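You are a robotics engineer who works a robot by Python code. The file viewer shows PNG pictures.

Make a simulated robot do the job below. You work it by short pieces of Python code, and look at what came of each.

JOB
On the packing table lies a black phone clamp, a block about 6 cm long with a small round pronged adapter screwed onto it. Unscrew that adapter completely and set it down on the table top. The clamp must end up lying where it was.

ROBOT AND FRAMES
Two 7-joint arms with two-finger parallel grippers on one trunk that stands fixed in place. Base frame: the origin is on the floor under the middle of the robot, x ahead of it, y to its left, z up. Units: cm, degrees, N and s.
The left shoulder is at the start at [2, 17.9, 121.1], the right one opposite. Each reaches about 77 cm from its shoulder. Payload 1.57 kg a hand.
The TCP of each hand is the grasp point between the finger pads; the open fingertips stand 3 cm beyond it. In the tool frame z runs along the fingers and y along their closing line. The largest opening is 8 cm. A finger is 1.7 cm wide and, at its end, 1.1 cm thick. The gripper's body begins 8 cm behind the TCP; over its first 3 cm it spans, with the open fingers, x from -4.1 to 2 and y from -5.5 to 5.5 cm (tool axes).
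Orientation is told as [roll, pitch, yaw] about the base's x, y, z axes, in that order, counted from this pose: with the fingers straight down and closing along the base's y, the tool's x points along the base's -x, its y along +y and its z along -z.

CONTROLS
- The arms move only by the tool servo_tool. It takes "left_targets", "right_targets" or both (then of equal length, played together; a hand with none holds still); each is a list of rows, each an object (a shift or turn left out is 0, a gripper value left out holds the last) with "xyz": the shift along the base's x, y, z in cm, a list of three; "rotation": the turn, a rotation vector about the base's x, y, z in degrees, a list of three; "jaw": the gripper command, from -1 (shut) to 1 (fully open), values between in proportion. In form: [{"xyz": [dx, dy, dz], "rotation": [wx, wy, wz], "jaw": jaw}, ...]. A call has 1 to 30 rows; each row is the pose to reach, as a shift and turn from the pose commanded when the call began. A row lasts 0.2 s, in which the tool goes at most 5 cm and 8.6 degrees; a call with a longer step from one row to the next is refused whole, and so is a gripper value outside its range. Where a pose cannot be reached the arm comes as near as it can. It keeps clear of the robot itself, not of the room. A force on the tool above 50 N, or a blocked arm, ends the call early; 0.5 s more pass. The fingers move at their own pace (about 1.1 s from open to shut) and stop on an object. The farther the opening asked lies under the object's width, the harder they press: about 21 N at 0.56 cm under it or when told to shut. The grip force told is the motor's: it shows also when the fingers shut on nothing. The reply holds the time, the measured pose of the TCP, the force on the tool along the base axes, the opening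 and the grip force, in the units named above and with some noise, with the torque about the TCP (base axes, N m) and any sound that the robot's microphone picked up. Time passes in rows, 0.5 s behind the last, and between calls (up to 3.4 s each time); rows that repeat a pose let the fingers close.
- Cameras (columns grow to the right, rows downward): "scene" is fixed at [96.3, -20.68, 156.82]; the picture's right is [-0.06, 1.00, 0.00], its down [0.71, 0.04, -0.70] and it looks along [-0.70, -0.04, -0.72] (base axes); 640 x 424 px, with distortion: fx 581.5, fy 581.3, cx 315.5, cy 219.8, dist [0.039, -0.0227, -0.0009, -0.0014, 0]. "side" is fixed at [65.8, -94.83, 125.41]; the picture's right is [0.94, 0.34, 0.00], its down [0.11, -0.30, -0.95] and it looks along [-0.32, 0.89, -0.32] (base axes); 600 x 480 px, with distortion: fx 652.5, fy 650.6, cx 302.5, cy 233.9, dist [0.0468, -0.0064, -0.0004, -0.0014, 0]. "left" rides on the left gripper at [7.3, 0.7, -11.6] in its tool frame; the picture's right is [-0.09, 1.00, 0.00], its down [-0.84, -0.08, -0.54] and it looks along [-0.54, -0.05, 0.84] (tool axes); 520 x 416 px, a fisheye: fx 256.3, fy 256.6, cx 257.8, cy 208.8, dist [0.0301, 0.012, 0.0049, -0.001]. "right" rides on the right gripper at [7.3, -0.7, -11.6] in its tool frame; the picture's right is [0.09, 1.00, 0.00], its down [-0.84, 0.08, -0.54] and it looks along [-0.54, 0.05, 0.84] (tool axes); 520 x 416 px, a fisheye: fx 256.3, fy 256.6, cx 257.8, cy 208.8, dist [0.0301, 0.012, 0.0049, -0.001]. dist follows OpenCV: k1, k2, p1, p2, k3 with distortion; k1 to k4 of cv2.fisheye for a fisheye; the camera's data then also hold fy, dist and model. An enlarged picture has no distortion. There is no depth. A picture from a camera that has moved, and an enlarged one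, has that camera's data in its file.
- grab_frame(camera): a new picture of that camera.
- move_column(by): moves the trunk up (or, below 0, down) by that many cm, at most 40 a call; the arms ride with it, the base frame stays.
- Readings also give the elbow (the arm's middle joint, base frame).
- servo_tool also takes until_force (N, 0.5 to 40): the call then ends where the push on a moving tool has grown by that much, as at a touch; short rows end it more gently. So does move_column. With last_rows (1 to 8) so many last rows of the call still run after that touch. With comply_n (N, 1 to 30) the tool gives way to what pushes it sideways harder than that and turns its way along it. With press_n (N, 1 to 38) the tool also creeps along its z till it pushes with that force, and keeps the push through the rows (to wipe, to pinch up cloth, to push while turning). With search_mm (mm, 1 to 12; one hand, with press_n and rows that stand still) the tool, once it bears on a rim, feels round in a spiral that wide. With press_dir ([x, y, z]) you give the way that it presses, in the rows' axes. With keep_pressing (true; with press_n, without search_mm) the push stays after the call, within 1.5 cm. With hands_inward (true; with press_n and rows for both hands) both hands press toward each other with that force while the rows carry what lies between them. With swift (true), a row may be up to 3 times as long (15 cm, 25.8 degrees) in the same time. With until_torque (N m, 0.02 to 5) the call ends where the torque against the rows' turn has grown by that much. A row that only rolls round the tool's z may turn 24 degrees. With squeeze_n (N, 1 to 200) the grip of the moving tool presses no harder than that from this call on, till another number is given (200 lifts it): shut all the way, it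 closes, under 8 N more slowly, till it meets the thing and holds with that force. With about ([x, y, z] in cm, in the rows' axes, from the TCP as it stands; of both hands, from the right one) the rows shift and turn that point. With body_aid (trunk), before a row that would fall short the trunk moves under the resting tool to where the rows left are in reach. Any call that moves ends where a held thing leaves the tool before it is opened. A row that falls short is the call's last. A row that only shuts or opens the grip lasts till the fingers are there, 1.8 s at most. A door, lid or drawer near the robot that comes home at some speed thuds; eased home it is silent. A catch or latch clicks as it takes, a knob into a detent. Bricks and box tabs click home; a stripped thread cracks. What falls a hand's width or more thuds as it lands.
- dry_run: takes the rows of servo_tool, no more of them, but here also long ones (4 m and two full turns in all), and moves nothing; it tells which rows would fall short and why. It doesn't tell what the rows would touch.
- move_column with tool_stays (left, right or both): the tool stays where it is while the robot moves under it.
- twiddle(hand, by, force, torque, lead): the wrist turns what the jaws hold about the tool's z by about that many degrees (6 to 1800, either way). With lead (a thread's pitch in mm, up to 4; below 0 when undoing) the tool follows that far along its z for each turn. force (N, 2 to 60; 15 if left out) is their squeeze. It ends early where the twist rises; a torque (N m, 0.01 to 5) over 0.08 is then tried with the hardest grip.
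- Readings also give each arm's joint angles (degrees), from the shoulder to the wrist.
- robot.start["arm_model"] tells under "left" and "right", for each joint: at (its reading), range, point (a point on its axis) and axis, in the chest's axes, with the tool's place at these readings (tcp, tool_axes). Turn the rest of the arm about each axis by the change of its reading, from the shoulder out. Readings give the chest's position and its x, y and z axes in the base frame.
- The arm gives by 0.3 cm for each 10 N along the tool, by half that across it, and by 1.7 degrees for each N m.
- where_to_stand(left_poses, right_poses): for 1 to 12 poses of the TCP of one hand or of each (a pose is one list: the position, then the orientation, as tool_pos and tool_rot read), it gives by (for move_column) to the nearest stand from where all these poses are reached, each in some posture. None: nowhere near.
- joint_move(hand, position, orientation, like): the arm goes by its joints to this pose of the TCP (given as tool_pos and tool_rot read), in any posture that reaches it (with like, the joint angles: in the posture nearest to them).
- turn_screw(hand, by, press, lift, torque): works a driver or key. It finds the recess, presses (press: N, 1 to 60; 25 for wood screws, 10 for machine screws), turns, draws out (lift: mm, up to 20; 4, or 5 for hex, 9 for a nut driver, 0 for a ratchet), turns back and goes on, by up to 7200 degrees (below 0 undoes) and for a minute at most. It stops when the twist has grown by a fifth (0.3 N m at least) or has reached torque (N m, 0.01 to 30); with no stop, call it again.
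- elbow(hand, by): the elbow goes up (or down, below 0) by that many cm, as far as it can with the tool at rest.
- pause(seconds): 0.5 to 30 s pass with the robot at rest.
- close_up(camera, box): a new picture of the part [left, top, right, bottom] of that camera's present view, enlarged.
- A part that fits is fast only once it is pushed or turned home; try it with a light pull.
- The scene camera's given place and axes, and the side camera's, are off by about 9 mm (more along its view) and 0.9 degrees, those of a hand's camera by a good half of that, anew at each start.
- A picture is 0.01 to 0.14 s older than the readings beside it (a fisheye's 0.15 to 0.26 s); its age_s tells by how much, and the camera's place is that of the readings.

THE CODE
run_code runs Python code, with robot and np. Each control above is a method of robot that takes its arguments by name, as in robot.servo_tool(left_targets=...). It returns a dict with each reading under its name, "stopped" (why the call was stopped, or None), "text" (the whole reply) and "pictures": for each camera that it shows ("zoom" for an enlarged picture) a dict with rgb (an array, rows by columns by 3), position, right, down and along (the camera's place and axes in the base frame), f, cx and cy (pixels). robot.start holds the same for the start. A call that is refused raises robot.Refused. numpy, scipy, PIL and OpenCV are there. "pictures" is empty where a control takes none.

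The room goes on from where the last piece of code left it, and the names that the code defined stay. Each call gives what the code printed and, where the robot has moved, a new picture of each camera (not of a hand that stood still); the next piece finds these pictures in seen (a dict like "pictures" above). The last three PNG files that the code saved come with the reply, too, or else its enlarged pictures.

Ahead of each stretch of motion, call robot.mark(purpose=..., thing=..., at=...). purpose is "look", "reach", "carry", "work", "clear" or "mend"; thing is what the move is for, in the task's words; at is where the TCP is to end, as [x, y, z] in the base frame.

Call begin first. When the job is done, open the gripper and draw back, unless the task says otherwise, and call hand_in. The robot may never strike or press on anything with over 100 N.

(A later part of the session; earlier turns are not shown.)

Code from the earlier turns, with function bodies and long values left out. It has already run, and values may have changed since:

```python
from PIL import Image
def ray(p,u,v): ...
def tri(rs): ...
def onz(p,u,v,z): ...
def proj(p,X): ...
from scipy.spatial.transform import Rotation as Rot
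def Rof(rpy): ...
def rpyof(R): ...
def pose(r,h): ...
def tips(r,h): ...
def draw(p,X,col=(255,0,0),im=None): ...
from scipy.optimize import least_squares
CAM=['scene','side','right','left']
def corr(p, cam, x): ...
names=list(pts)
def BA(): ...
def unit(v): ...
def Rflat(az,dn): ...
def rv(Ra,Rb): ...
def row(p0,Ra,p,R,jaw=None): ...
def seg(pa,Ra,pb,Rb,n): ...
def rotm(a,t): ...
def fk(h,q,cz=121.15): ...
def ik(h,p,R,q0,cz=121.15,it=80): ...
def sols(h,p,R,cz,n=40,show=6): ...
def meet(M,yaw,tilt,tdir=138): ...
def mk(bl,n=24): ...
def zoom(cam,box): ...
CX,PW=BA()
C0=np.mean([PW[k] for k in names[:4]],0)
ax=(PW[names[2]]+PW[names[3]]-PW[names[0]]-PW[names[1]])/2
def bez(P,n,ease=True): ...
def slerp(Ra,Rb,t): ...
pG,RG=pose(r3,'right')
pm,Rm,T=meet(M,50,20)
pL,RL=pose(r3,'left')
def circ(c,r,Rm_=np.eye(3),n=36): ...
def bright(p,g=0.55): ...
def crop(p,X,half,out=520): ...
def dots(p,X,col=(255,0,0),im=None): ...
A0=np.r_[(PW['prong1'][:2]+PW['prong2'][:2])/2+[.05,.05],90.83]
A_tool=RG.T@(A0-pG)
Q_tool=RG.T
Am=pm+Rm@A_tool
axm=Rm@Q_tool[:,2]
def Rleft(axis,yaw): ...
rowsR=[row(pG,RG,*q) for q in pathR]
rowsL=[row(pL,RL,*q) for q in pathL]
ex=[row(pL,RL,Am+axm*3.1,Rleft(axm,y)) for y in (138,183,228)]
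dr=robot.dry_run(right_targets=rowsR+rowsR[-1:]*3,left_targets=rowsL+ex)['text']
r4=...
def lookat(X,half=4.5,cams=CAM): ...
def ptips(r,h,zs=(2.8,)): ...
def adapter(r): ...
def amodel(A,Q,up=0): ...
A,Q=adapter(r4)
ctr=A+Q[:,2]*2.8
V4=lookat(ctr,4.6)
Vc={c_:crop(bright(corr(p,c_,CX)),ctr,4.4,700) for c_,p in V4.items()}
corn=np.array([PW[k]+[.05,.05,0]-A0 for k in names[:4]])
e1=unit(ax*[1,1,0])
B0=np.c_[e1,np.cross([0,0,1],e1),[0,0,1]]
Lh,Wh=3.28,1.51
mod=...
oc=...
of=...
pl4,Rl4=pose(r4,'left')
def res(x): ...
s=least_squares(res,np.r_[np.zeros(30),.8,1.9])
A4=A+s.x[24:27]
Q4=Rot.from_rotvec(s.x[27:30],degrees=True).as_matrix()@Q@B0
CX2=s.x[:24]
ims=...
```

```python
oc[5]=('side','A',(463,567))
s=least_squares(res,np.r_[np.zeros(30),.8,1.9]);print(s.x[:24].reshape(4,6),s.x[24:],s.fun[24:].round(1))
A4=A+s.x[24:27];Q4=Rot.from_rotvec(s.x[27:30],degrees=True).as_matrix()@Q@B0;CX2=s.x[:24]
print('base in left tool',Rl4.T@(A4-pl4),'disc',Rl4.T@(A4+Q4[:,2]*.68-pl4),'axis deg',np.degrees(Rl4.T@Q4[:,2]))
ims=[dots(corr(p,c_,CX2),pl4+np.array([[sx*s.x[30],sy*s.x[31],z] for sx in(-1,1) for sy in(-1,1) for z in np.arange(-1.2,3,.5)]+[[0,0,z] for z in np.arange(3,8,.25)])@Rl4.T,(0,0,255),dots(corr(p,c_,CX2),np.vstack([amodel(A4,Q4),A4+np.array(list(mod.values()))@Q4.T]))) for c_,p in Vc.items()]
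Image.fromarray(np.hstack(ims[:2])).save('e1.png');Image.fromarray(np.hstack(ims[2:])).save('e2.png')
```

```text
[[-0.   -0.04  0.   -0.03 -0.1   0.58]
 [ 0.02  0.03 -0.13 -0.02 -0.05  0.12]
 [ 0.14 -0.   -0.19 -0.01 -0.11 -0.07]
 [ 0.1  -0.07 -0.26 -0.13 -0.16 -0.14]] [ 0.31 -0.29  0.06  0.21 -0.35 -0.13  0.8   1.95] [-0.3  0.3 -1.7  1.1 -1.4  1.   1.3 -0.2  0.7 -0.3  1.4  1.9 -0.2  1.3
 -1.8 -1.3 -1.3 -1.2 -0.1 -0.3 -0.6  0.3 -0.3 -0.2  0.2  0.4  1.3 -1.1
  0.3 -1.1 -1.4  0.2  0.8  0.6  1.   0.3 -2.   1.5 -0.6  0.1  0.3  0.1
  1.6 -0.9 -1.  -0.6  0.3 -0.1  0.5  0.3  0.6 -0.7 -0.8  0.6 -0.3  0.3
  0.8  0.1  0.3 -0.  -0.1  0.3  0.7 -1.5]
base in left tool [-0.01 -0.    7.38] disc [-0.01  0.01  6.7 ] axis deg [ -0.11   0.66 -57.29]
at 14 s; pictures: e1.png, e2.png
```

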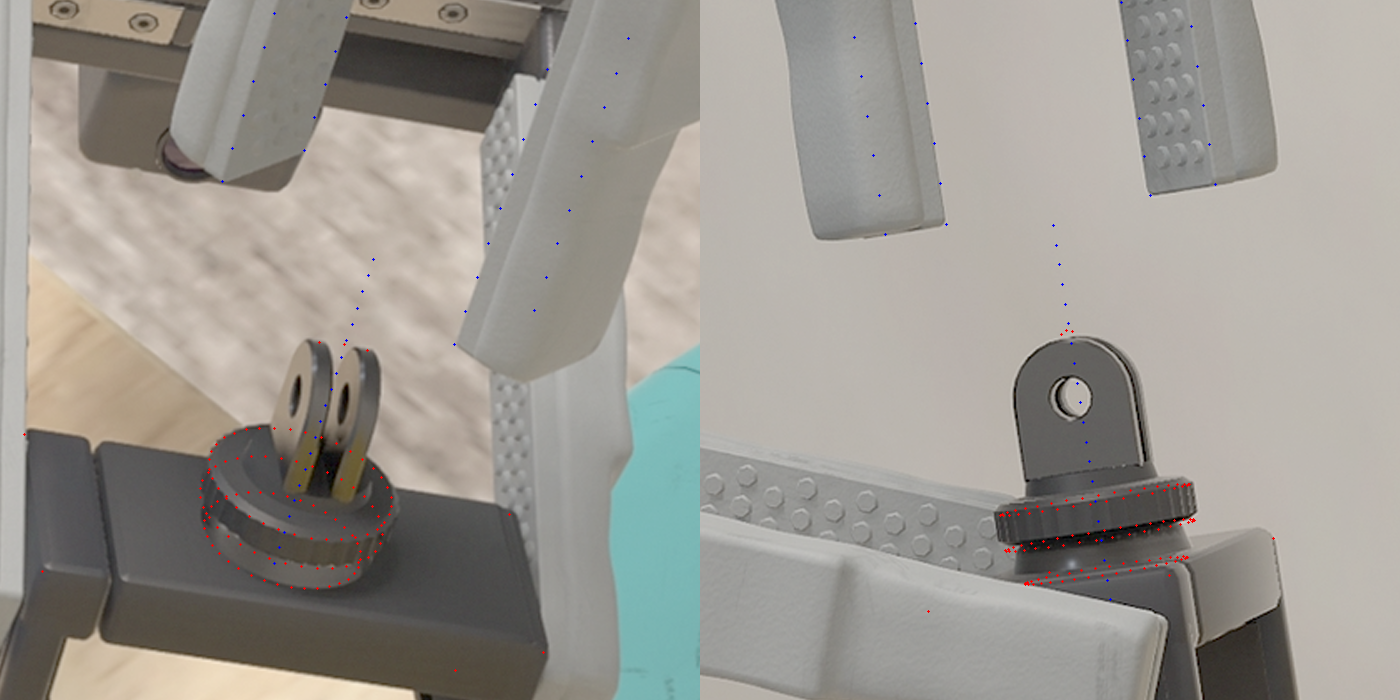

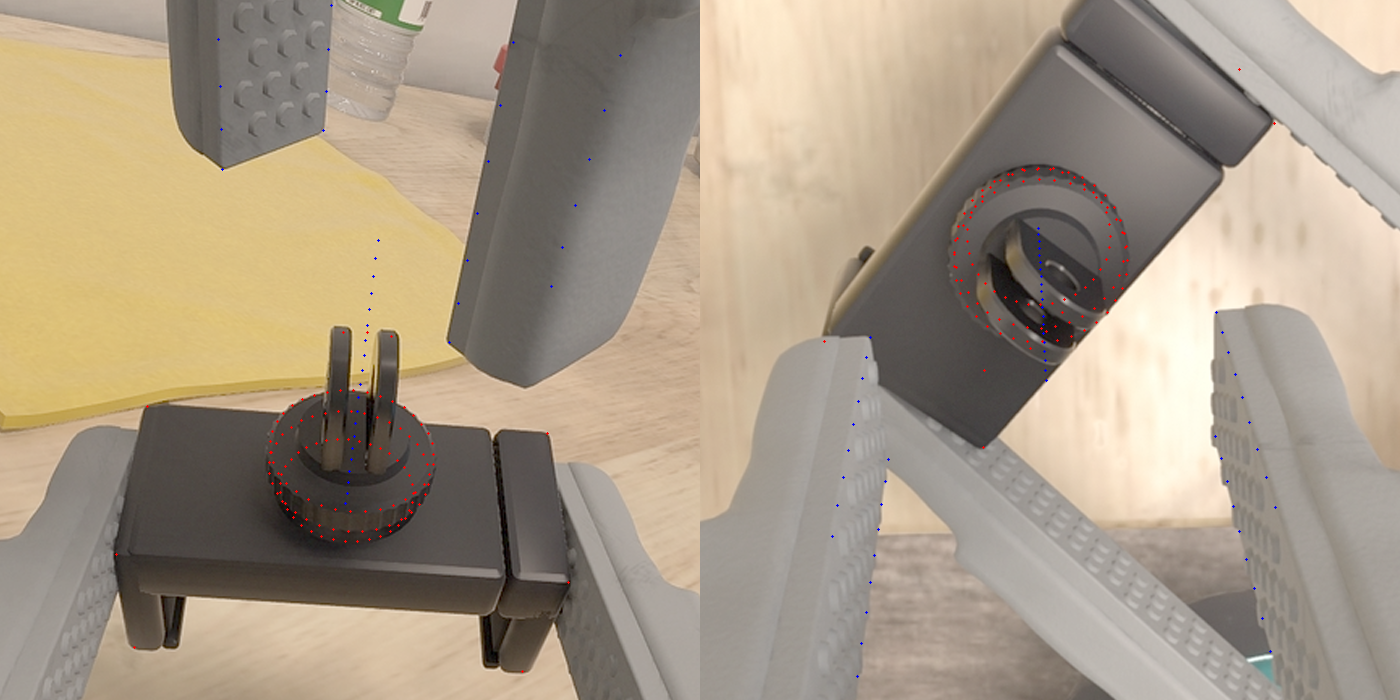

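```python
zl=Rl4[:,2];pl5=pl4+zl*4.3
robot.mark(purpose="reach",thing="round pronged adapter",at=[float(v) for v in pl5])
rows=[row(pl4,Rl4,p,Rl4,-0.18) for t,p in bez([pl4,pl5],8)]
r5=robot.servo_tool(left_targets=rows,until_force=3);print(r5['text'])
def views(X,half=3.5,name='v.png',cams=CAM):
    V=lookat(X,half+.2,cams);o={c_:crop(bright(corr(corr(p,c_,CX),c_,CX2)),X,half,600) for c_,p in V.items()}
    im=[p['rgb'] for p in o.values()]
    Image.fromarray(np.vstack([np.hstack(im[:2]),np.hstack(im[2:])]) if len(im)==4 else np.hstack(im)).save(name);return o
V5=views(A4+Q4[:,2])
p,R=pose(r5,'left');print(R.T@(A4-p),np.degrees(R.T@Q4[:,2]))
```

```text
t: 16.6
left_tool_pos: [43.81, -20.36, 99.99]
left_tool_rot: [0.4, 20.3, 138.2]
left_force: [0.5, -0.4, -0.8]
left_ft_torque: [-0.01, 0.0, 0.0]
left_finger_gap: 3.23
left_grip_force: 0.1
left_joint angles: [101.3, -11.5, -108.5, 68.9, -84.5, 58.7, 39.4]
left_elbow: [29.59, 9.25, 125.49]
right_tool_pos: [43.26, -21.35, 96.25]
right_tool_rot: [68.2, 74.2, -108.8]
right_force: [1.0, 0.1, -0.3]
right_ft_torque: [0.01, -0.02, 0.01]
right_finger_gap: 6.71
right_grip_force: 20.8
right_joint angles: [30.0, 66.4, -76.2, 125.3, -48.3, -61.4, -85.9]
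right_elbow: [9.54, -43.68, 108.92]
left joints allow a turn about the tool's z of: [210.0, -130.0]
trunk travel left (down, up): [-26.5, 30.5]
chest position: [0.08, 0.05, 121.1]
chest axes: [[1.0, 0.0, 0.0], [0.0, 1.0, -0.0001], [0.0, 0.0001, 1.0]]
[0.17 0.01 3.21] [ -0.11   0.56 -57.29]
at 17 s; pictures: scene, left, side, v.png
```

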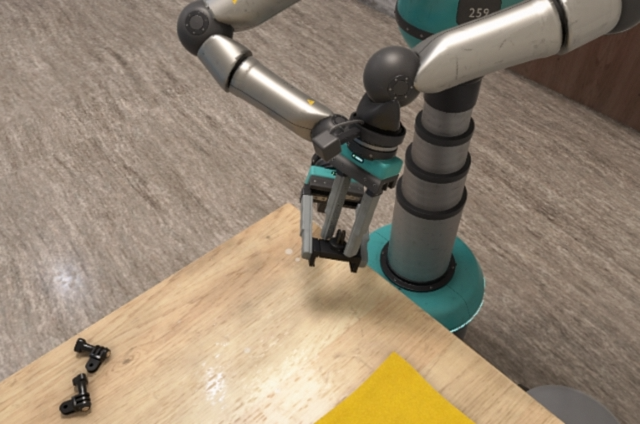

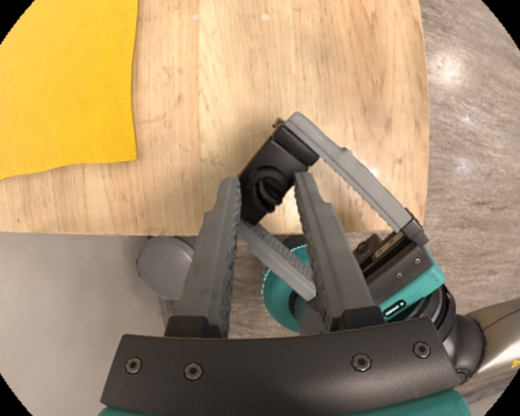

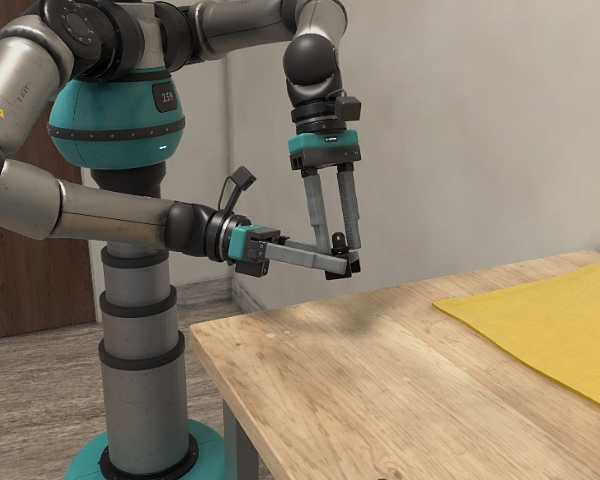

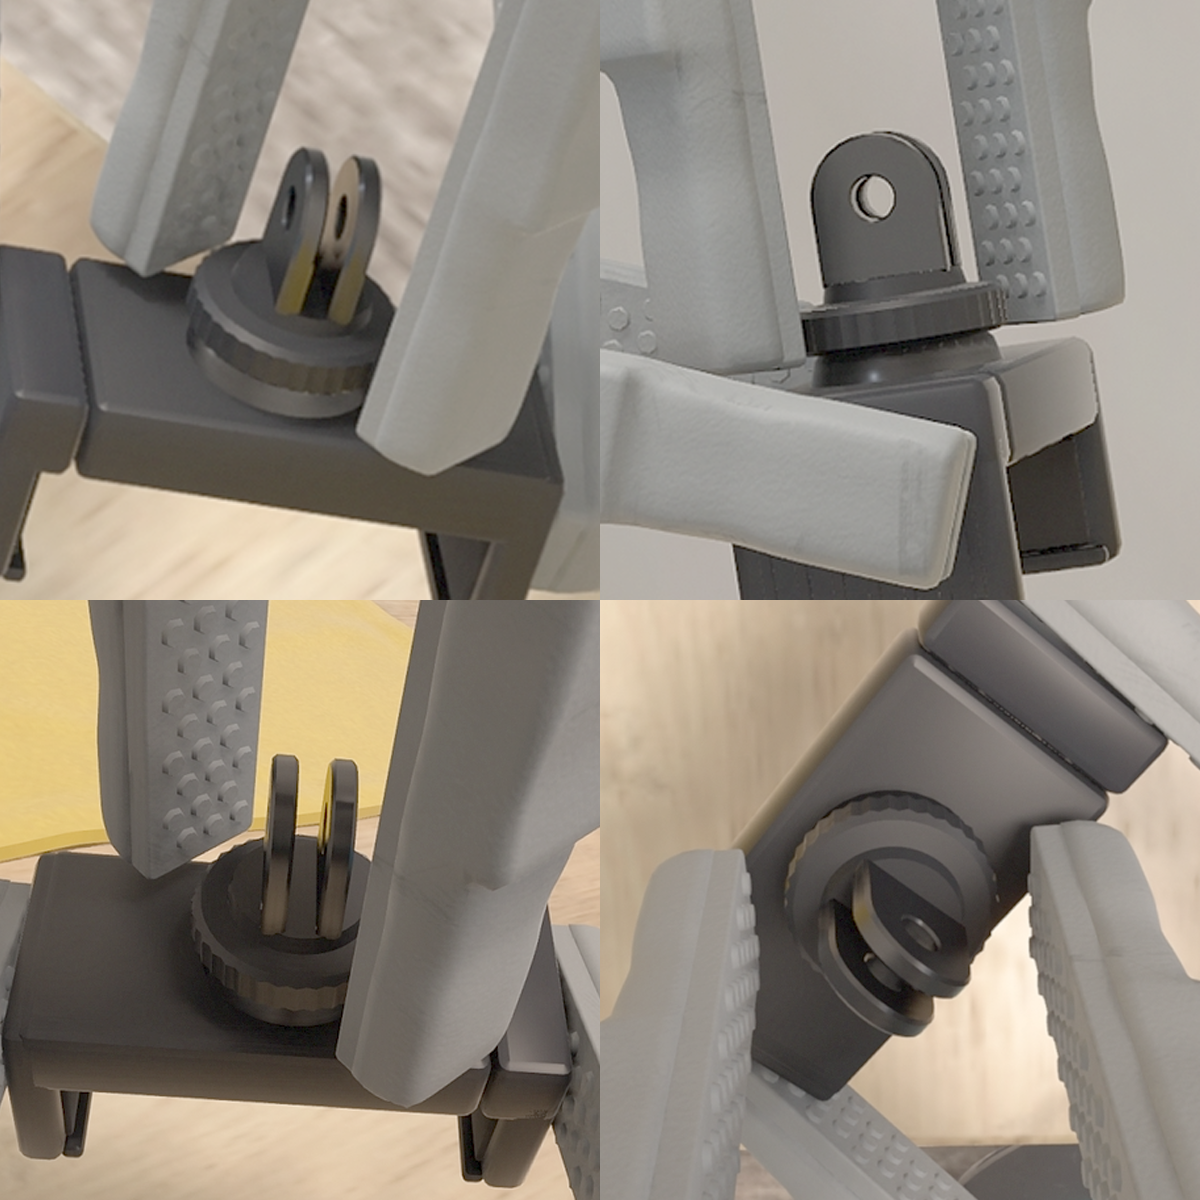

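```python
p,R=pose(r5,'left');dv=R@[.15,0,.12]
robot.mark(purpose="reach",thing="round pronged adapter",at=[float(v) for v in p+dv])
r6=robot.servo_tool(left_targets=[row(p,R,p+dv,R),row(p,R,p+dv,R,-1)]);print(r6['text'])
V6=views(A4+Q4[:,2])
p,R=pose(r6,'left');print(R.T@(A4-p),np.degrees(R.T@Q4[:,2]))
```

```text
t: 17.2
left_tool_pos: [43.95, -20.38, 99.89]
left_tool_rot: [0.4, 20.3, 138.2]
left_force: [-0.4, 0.2, -0.1]
left_ft_torque: [-0.03, -0.02, -0.02]
left_finger_gap: 2.36
left_grip_force: 21.1
left_joint angles: [101.1, -11.8, -108.5, 68.3, -84.5, 58.7, 39.0]
left_elbow: [29.59, 9.21, 125.52]
right_tool_pos: [43.26, -21.36, 96.25]
right_tool_rot: [68.2, 74.2, -108.8]
right_force: [0.3, 0.3, 0.2]
right_ft_torque: [0.01, 0.01, 0.01]
right_finger_gap: 6.71
right_grip_force: 21.5
right_joint angles: [30.0, 66.4, -76.2, 125.3, -48.3, -61.4, -85.9]
right_elbow: [9.54, -43.68, 108.92]
left joints allow a turn about the tool's z of: [210.0, -130.0]
trunk travel left (down, up): [-26.5, 30.5]
chest position: [0.08, 0.04, 121.1]
chest axes: [[1.0, 0.0, 0.0], [0.0, 1.0, 0.0], [0.0, 0.0, 1.0]]
[0.1  0.09 3.08] [ -0.11   0.56 -57.29]
at 17 s; pictures: scene, left, side, v.png
```

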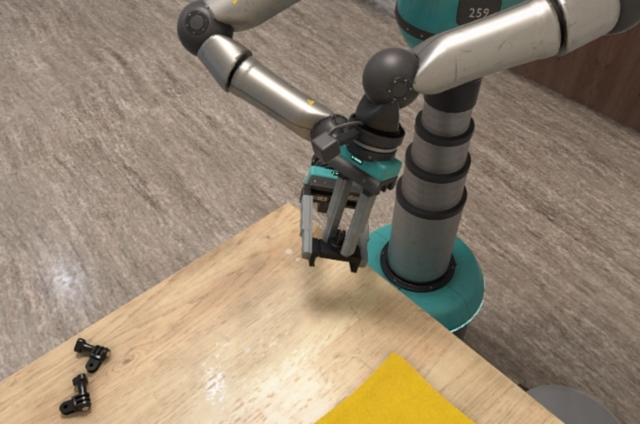

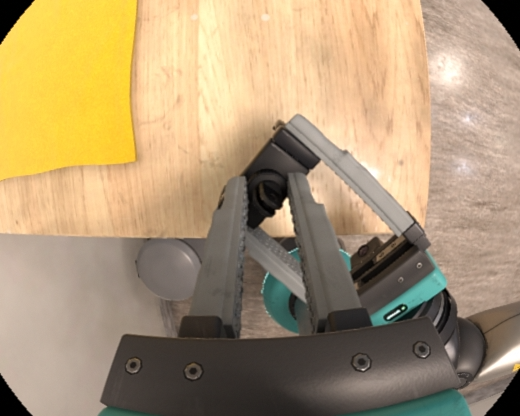

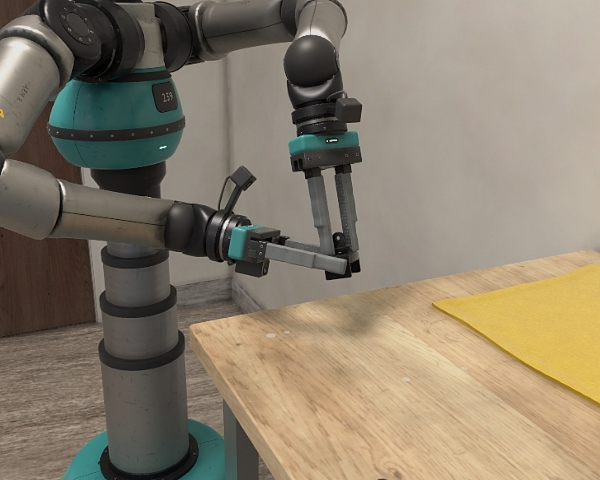

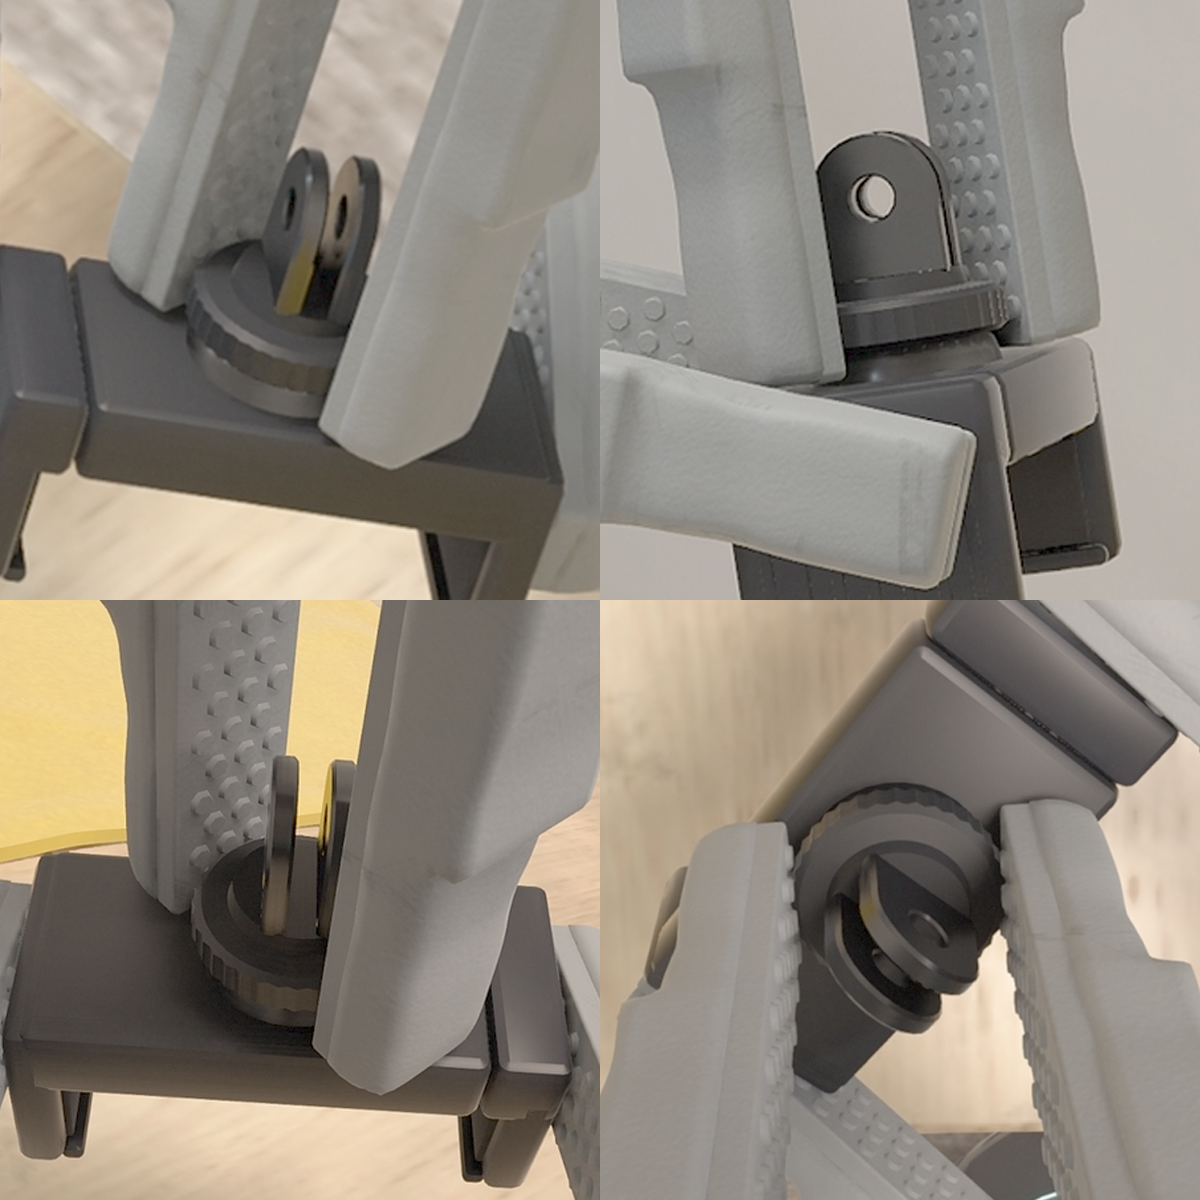

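```python
robot.mark(purpose="work",thing="round pronged adapter",at=[float(v) for v in p])
r7=robot.twiddle(hand='left',by=-120,force=21,torque=0.45,lead=-1.27);print(r7['text'])
V7=views(A4+Q4[:,2])
p,R=pose(r7,'left');print(Rl4.T@(A4-p),np.degrees(Rl4.T@R[:,2]))
```

```text
t: 29.4
left_tool_pos: [43.96, -20.28, 100.06]
left_tool_rot: [0.2, 20.1, 137.8]
left_force: [-0.1, 0.6, 0.0]
left_mean force: [0.31, -0.61, -0.44]
left_ft_torque: [0.0, 0.01, 0.0]
left_finger_gap: 3.77
left_grip_force: 0.1
left_joint angles: [100.1, -11.3, -106.8, 68.3, -86.1, 60.1, 38.7]
left_elbow: [29.59, 9.63, 124.87]
right_tool_pos: [43.3, -21.4, 96.29]
right_tool_rot: [67.5, 74.2, -109.6]
right_force: [-0.7, -0.4, -0.4]
right_mean force: [-0.25, 0.82, -0.02]
right_ft_torque: [0.0, 0.02, 0.0]
right_finger_gap: 6.71
right_grip_force: 20.7
right_joint angles: [30.1, 66.5, -76.1, 125.7, -47.8, -61.5, -86.1]
right_elbow: [9.94, -43.47, 109.02]
trunk travel left (down, up): [-26.4, 30.6]
chest position: [0.08, 0.04, 121.1]
chest axes: [[1.0, 0.0, 0.0], [0.0, 1.0, 0.0], [0.0, 0.0, 1.0]]
fingers rolled: -120.0
strokes: 3
[0.09 0.16 3.26] [-0.2  -0.16 57.3 ]
at 29 s; pictures: scene, left, side, v.png
```

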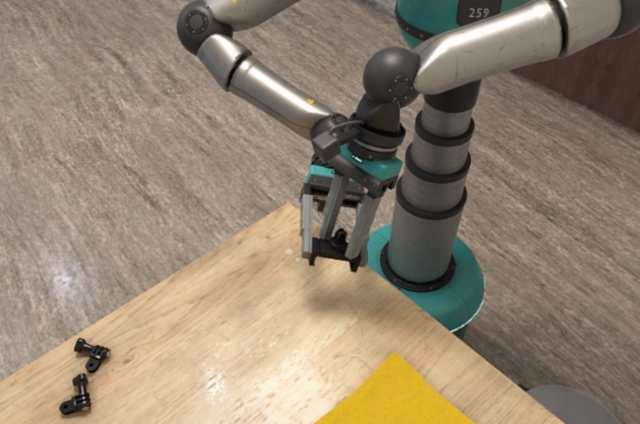

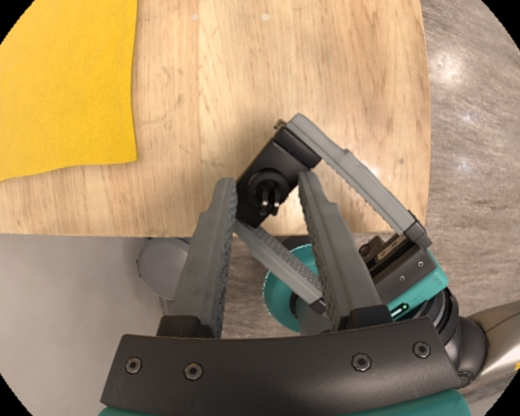

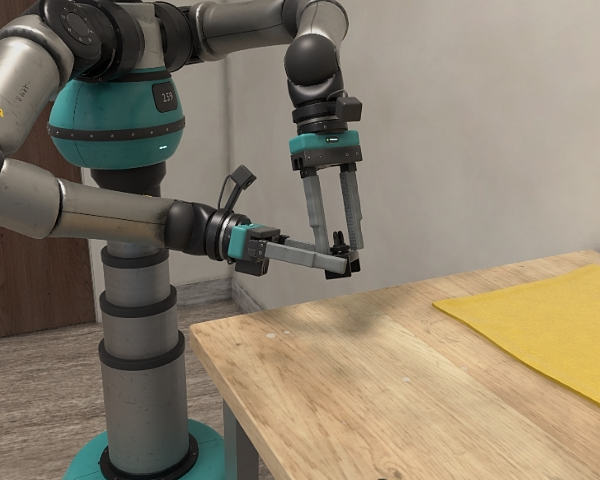

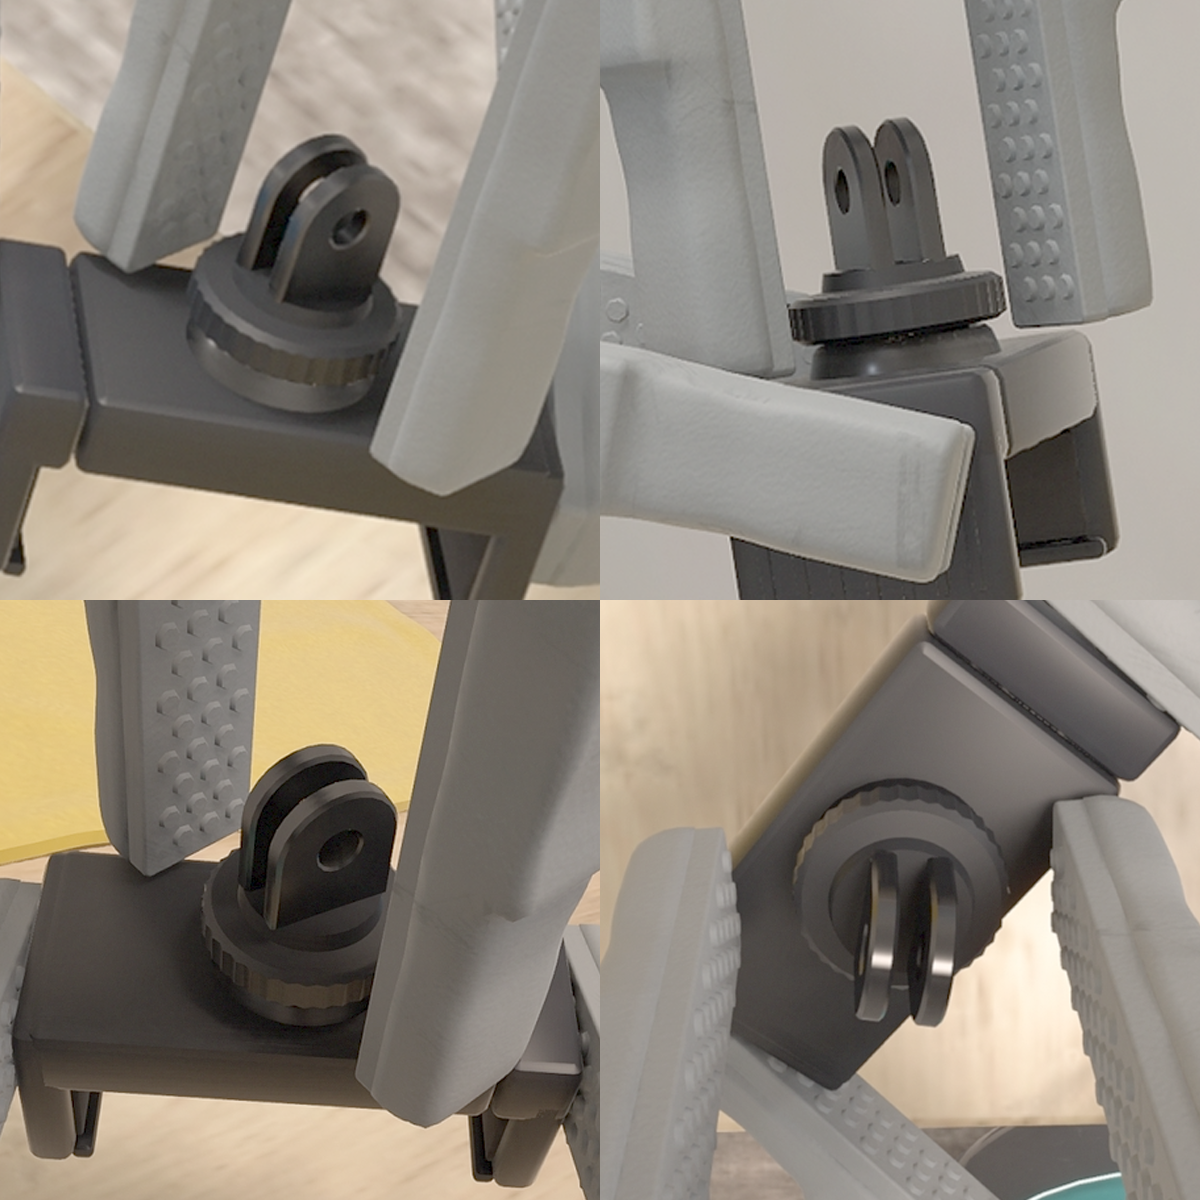

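```python
r8=robot.twiddle(hand='left',by=-720,force=18,lead=-1.27);print(r8['text'])
V8=views(A4+Q4[:,2])
p,R=pose(r8,'left');print(Rl4.T@(A4-p),np.degrees(Rl4.T@R[:,2]))
```

```text
t: 70.5
left_tool_pos: [43.95, -20.08, 100.78]
left_tool_rot: [0.0, 20.5, 138.3]
left_force: [0.4, -0.2, -0.3]
left_mean force: [-0.12, -0.36, -0.83]
left_ft_torque: [0.02, 0.01, 0.02]
left_finger_gap: 3.77
left_grip_force: 0.0
left_joint angles: [95.5, -9.5, -98.7, 69.3, -94.2, 66.7, 39.5]
left_elbow: [30.3, 10.47, 123.48]
right_tool_pos: [43.33, -21.22, 96.91]
right_tool_rot: [67.7, 74.3, -109.3]
right_force: [-0.3, -0.1, -0.9]
right_mean force: [0.31, 0.48, 0.37]
right_ft_torque: [0.0, 0.03, -0.01]
right_finger_gap: 6.71
right_grip_force: 20.8
right_joint angles: [30.5, 66.5, -75.8, 126.6, -46.9, -61.8, -87.1]
right_elbow: [9.7, -43.28, 109.48]
trunk travel left (down, up): [-26.4, 30.6]
chest position: [0.08, 0.04, 121.1]
chest axes: [[1.0, 0.0, 0.0], [0.0, 1.0, 0.0], [0.0, 0.0, 1.0]]
fingers rolled: -720.0
strokes: 6
[-0.02  0.3   3.99] [ 0.2  -0.54 57.29]
at 71 s; pictures: scene, right, left, side, v.png
```

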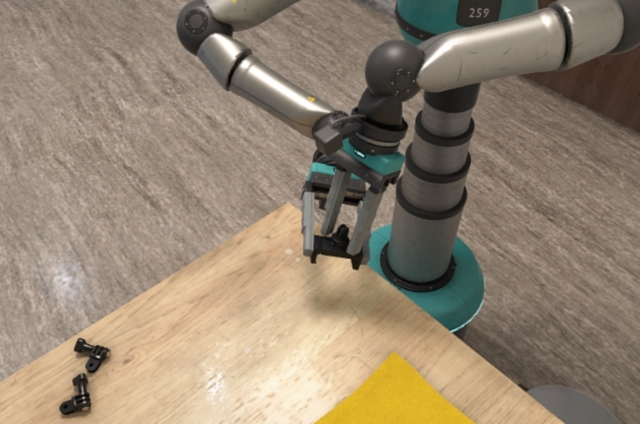

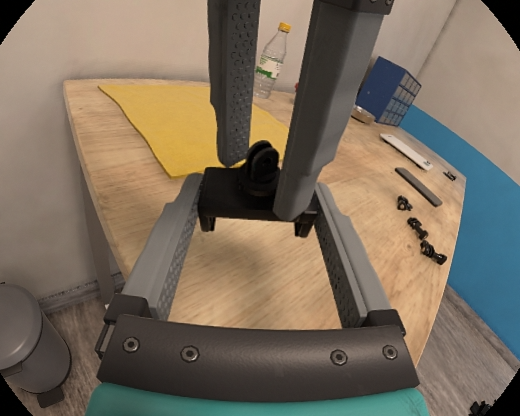

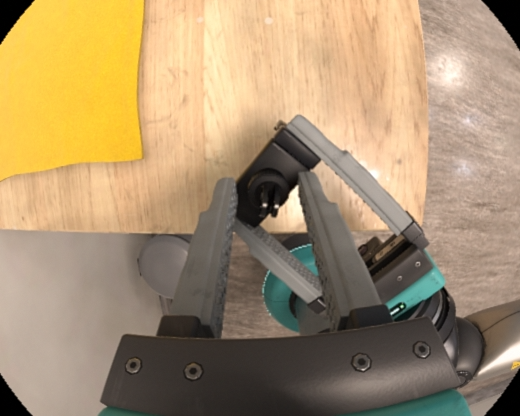

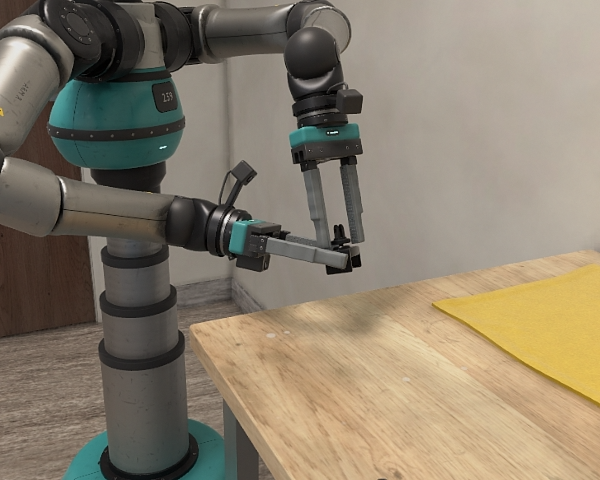

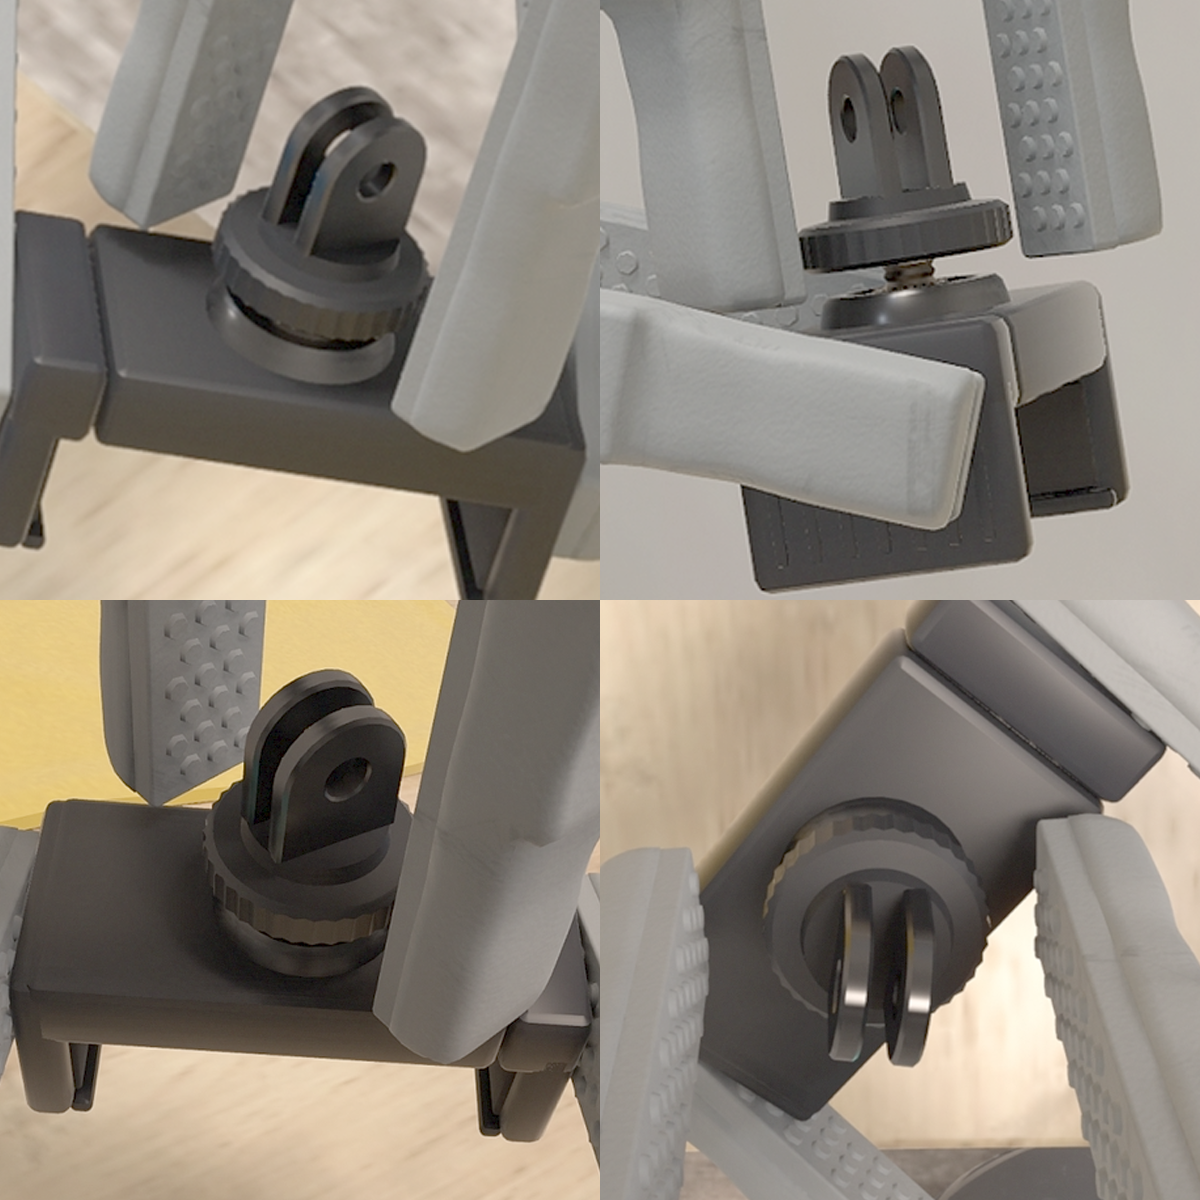

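```python
p4r,R4r=pose(r4,'right');A_tool=R4r.T@(A4-p4r);Q_tool=R4r.T@Q4
r9=robot.twiddle(hand='left',by=-900,force=18,lead=-1.27);print(r9['text'])
A9,Q9=adapter(r9);V9=views(A9+Q9[:,2]*1.4)
p,R=pose(r9,'left');print(Rl4.T@(A9-p),np.degrees(Rl4.T@R[:,2]))
```

```text
t: 76.4
left_tool_pos: [43.9, -19.89, 101.26]
left_tool_rot: [19.2, -6.9, -113.0]
left_force: [0.1, -0.5, 0.1]
left_ft_torque: [0.01, -0.01, -0.02]
left_finger_gap: 2.35
left_grip_force: 15.7
left_joint angles: [93.4, -8.8, -95.0, 69.9, -97.5, 69.8, 149.2]
left_elbow: [30.1, 10.87, 122.53]
right_tool_pos: [43.34, -21.19, 96.95]
right_tool_rot: [67.9, 74.4, -109.1]
right_force: [-0.7, 0.1, -0.3]
right_ft_torque: [-0.02, 0.03, 0.0]
right_finger_gap: 6.71
right_grip_force: 21.0
right_joint angles: [30.5, 66.5, -75.8, 126.6, -46.9, -61.8, -87.1]
right_elbow: [9.7, -43.28, 109.48]
trunk travel left (down, up): [-26.4, 30.6]
chest position: [0.08, 0.04, 121.1]
chest axes: [[1.0, 0.0, 0.0], [0.0, 1.0, 0.0], [0.0, 0.0, 1.0]]
fingers rolled: -110.0
strokes: 2
stopped: it has come off its thread and is still held
[0.15 0.25 3.81] [ 0.06 -0.42 57.29]
at 76 s; pictures: scene, left, side, v.png
```

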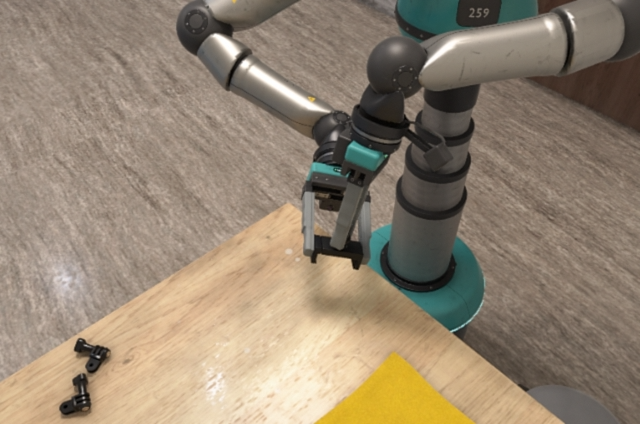

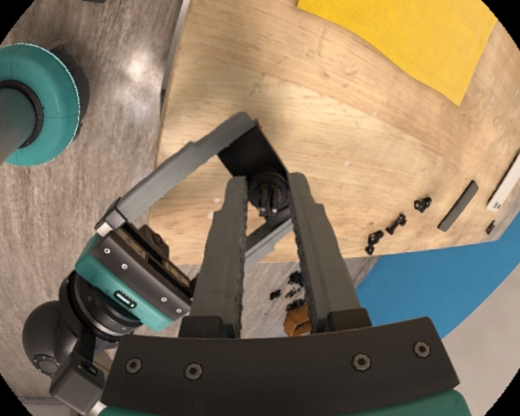

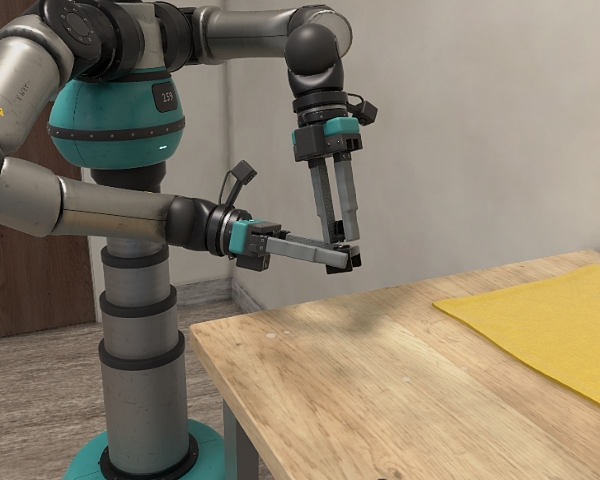

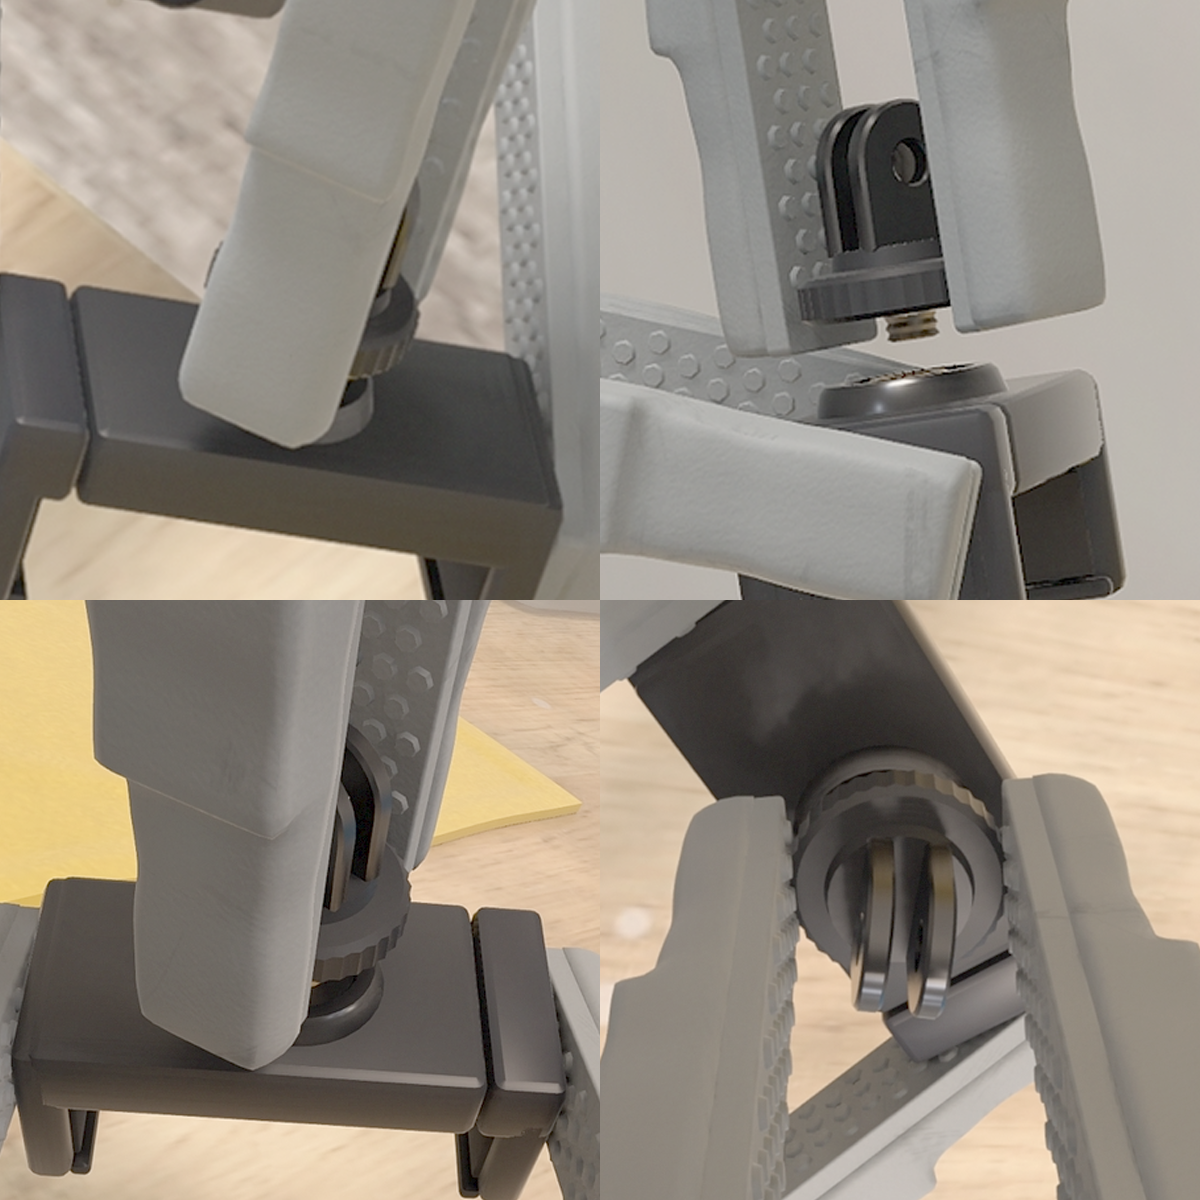

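```python
pl,Rl9=pose(r9,'left');pr,Rr9=pose(r9,'right')
n=24
hov=pG+[0,0,1.2]
pathR=[(p_,slerp(Rr9,RG,1-np.clip((.94-t)/.94,0,1)**1.2)) for t,p_ in bez([pr,pr+[3,-7,-.8],hov+[0,0,5.5],hov],n)]
axs=Rot.from_rotvec(np.array([-np.sin(np.radians(138)),np.cos(np.radians(138)),0])*19,degrees=True).apply([0,0,1])
Rs=Rleft(axs,138);spot=np.array([49.5,-17.5,88.15]);pset=spot+[0,0,.28]+axs*2.8
pathL=[(p_,slerp(Rl9,Rs,t)) for t,p_ in bez([pl,pl-Rl9[:,2]*7,pset+[0,0,11],pset+[0,0,1.2]],n)]
def segd(a0,a1,b0,b1):
    t=np.linspace(0,1,15)[:,None];return np.linalg.norm((a0+(a1-a0)*t)[:,None]-(b0+(b1-b0)*t)[None],axis=2).min()
def caps(p,R,g,clamp=False):
    L=[([0,s*(g+.55),2.2],[0,s*(g+.55),-8],.9) for s in(-1,1)]+[([0,-3.5,-9.5],[0,3.5,-9.5],2.5),([-3,0,-9],[-3,0,-11],2),([0,0,-13],[0,0,-21],4.4),([7.8,0,-12.8],[4,0,-15],2)]
    o=[(p+R@np.array(a_),p+R@np.array(b_),r_) for a_,b_,r_ in L]
    if clamp:o.append((p+R@(A_tool+Q_tool@[-3,0,-1.3]),p+R@(A_tool+Q_tool@[3,0,-1.3]),1.8))
    return o
print([round(min(segd(a_[0],a_[1],b_[0],b_[1])-a_[2]-b_[2] for a_ in caps(*l,1.2) for b_ in caps(*q,3.35,True)),1) for l,q in zip([(pl,Rl9)]+pathL,[(pr,Rr9)]+pathR)])
rel=np.array([Q_tool.T@(q[1].T@(l[0]+l[1][:,2]*2.85-q[0])-A_tool) for l,q in zip(pathL,pathR)]);print(rel[:10])
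rowsR=[row(pr,Rr9,*q) for q in pathR];rowsL=[row(pl,Rl9,*q) for q in pathL]
print(robot.dry_run(right_targets=rowsR+[row(pr,Rr9,pG,RG)],left_targets=rowsL+[row(pl,Rl9,pset,Rs)])['text'])
```

```text
[np.float64(0.6), np.float64(1.1), np.float64(1.7), np.float64(1.9), np.float64(2.3), np.float64(2.9), np.float64(3.6), np.float64(4.3), np.float64(4.4), np.float64(4.8), np.float64(4.5), np.float64(4.4), np.float64(4.6), np.float64(5.1), np.float64(5.8), np.float64(6.6), np.float64(6.7), np.float64(5.8), np.float64(5.1), np.float64(4.5), np.float64(4.1), np.float64(3.8), np.float64(3.7), np.float64(3.7), np.float64(3.7)]
[[ 0.71  0.01  1.5 ]
 [ 1.28  0.22  2.19]
 [ 2.02  0.53  2.96]
 [ 2.91  0.99  3.78]
 [ 3.95  1.61  4.57]
 [ 5.11  2.42  5.28]
 [ 6.34  3.43  5.87]
 [ 7.61  4.65  6.31]
 [ 8.86  6.07  6.55]
 [10.04  7.66  6.58]]
every row is in reach
at 76 s; pictures: scene, side
```

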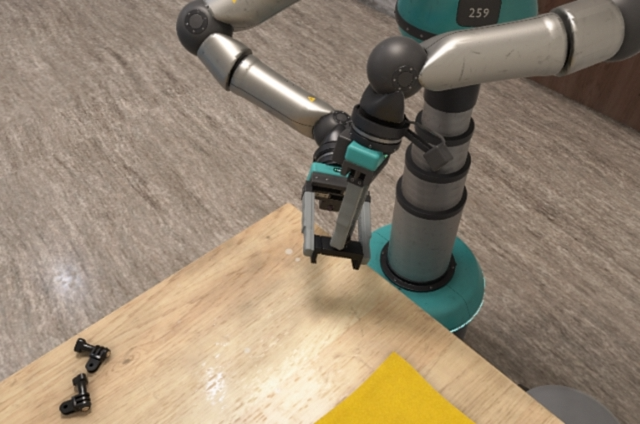

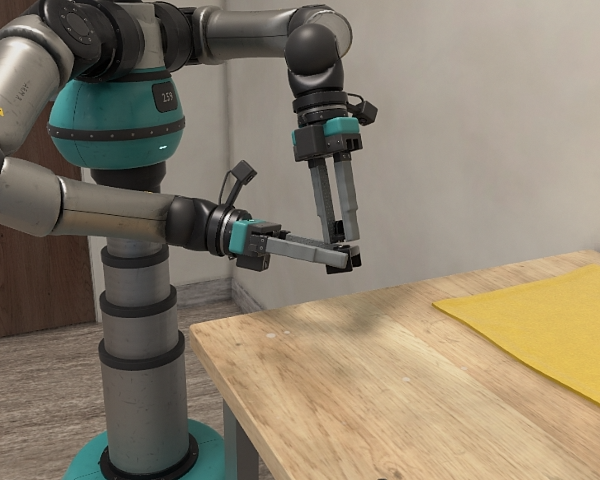

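```python
robot.mark(purpose="carry",thing="round pronged adapter (left hand), phone clamp (right hand)",at=[float(v) for v in pset])
r10=robot.servo_tool(right_targets=rowsR,left_targets=rowsL);print(r10['text'])
Va=views(spot+[0,0,1.8],name='va.png');Vb=views(C0,5,'vb.png',['scene','side','right'])
print(pset,pG)
```

```text
t: 81.6
left_tool_pos: [48.76, -16.86, 92.32]
left_tool_rot: [0.0, 18.8, 138.4]
left_force: [0.2, 0.8, 0.6]
left_ft_torque: [-0.01, 0.0, -0.01]
left_finger_gap: 2.36
left_grip_force: 20.4
left_joint angles: [84.2, -9.5, -101.3, 55.1, -97.3, 61.1, 26.5]
left_elbow: [30.06, 10.66, 117.49]
right_tool_pos: [55.44, -41.21, 91.59]
right_tool_rot: [-1.6, 70.1, 133.4]
right_force: [0.6, 0.7, -0.3]
right_ft_torque: [0.0, -0.03, 0.0]
right_finger_gap: 6.69
right_grip_force: 20.2
right_joint angles: [41.7, 47.1, -59.8, 80.9, -12.6, -70.2, -82.8]
right_elbow: [17.43, -37.64, 105.84]
left joints allow a turn about the tool's z of: [190.0, -150.0]
right joints allow a turn about the tool's z of: [330.0, -130.0]
trunk travel left (down, up): [-26.4, 30.6]
chest position: [0.08, 0.03, 121.1]
chest axes: [[1.0, 0.0, 0.0], [0.0, 1.0, 0.0001], [0.0, -0.0001, 1.0]]
Traceback (most recent call last):
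  File "code28", line 4, in <module>
    Va=views(spot+[0,0,1.8],name='va.png');Vb=views(C0,5,'vb.png',['scene','side','right'])
  File "code22", line 7, in views
    V=lookat(X,half+.2,cams);o={c_:crop(bright(corr(corr(p,c_,CX),c_,CX2)),X,half,600) for c_,p in V.items()}
  File "code19", line 8, in lookat
    o[c_]=zoom(c_,[int(max(0,u-hw)),int(max(0,v-h)),int(min(Wd,u+hw)),int(min(H,v+h))])
          ~~~~^^^^^^^^^^^^^^^^^^^^^^^^^^^^^^^^^^^^^^^^^^^^^^^^^^^^^^^^^^^^^^^^^^^^^^^^^
  File "code12", line 2, in zoom
    def zoom(cam,box): return robot.close_up(camera=cam,box=box)['pictures']['zoom']
                              ~~~~~~~~~~~~~~^^^^^^^^^^^^^^^^^^^^
Refused: 514 is not a number from 0 to 416
at 82 s; pictures: scene, right, left, side, 108_zoom.png, 110_zoom.png
```

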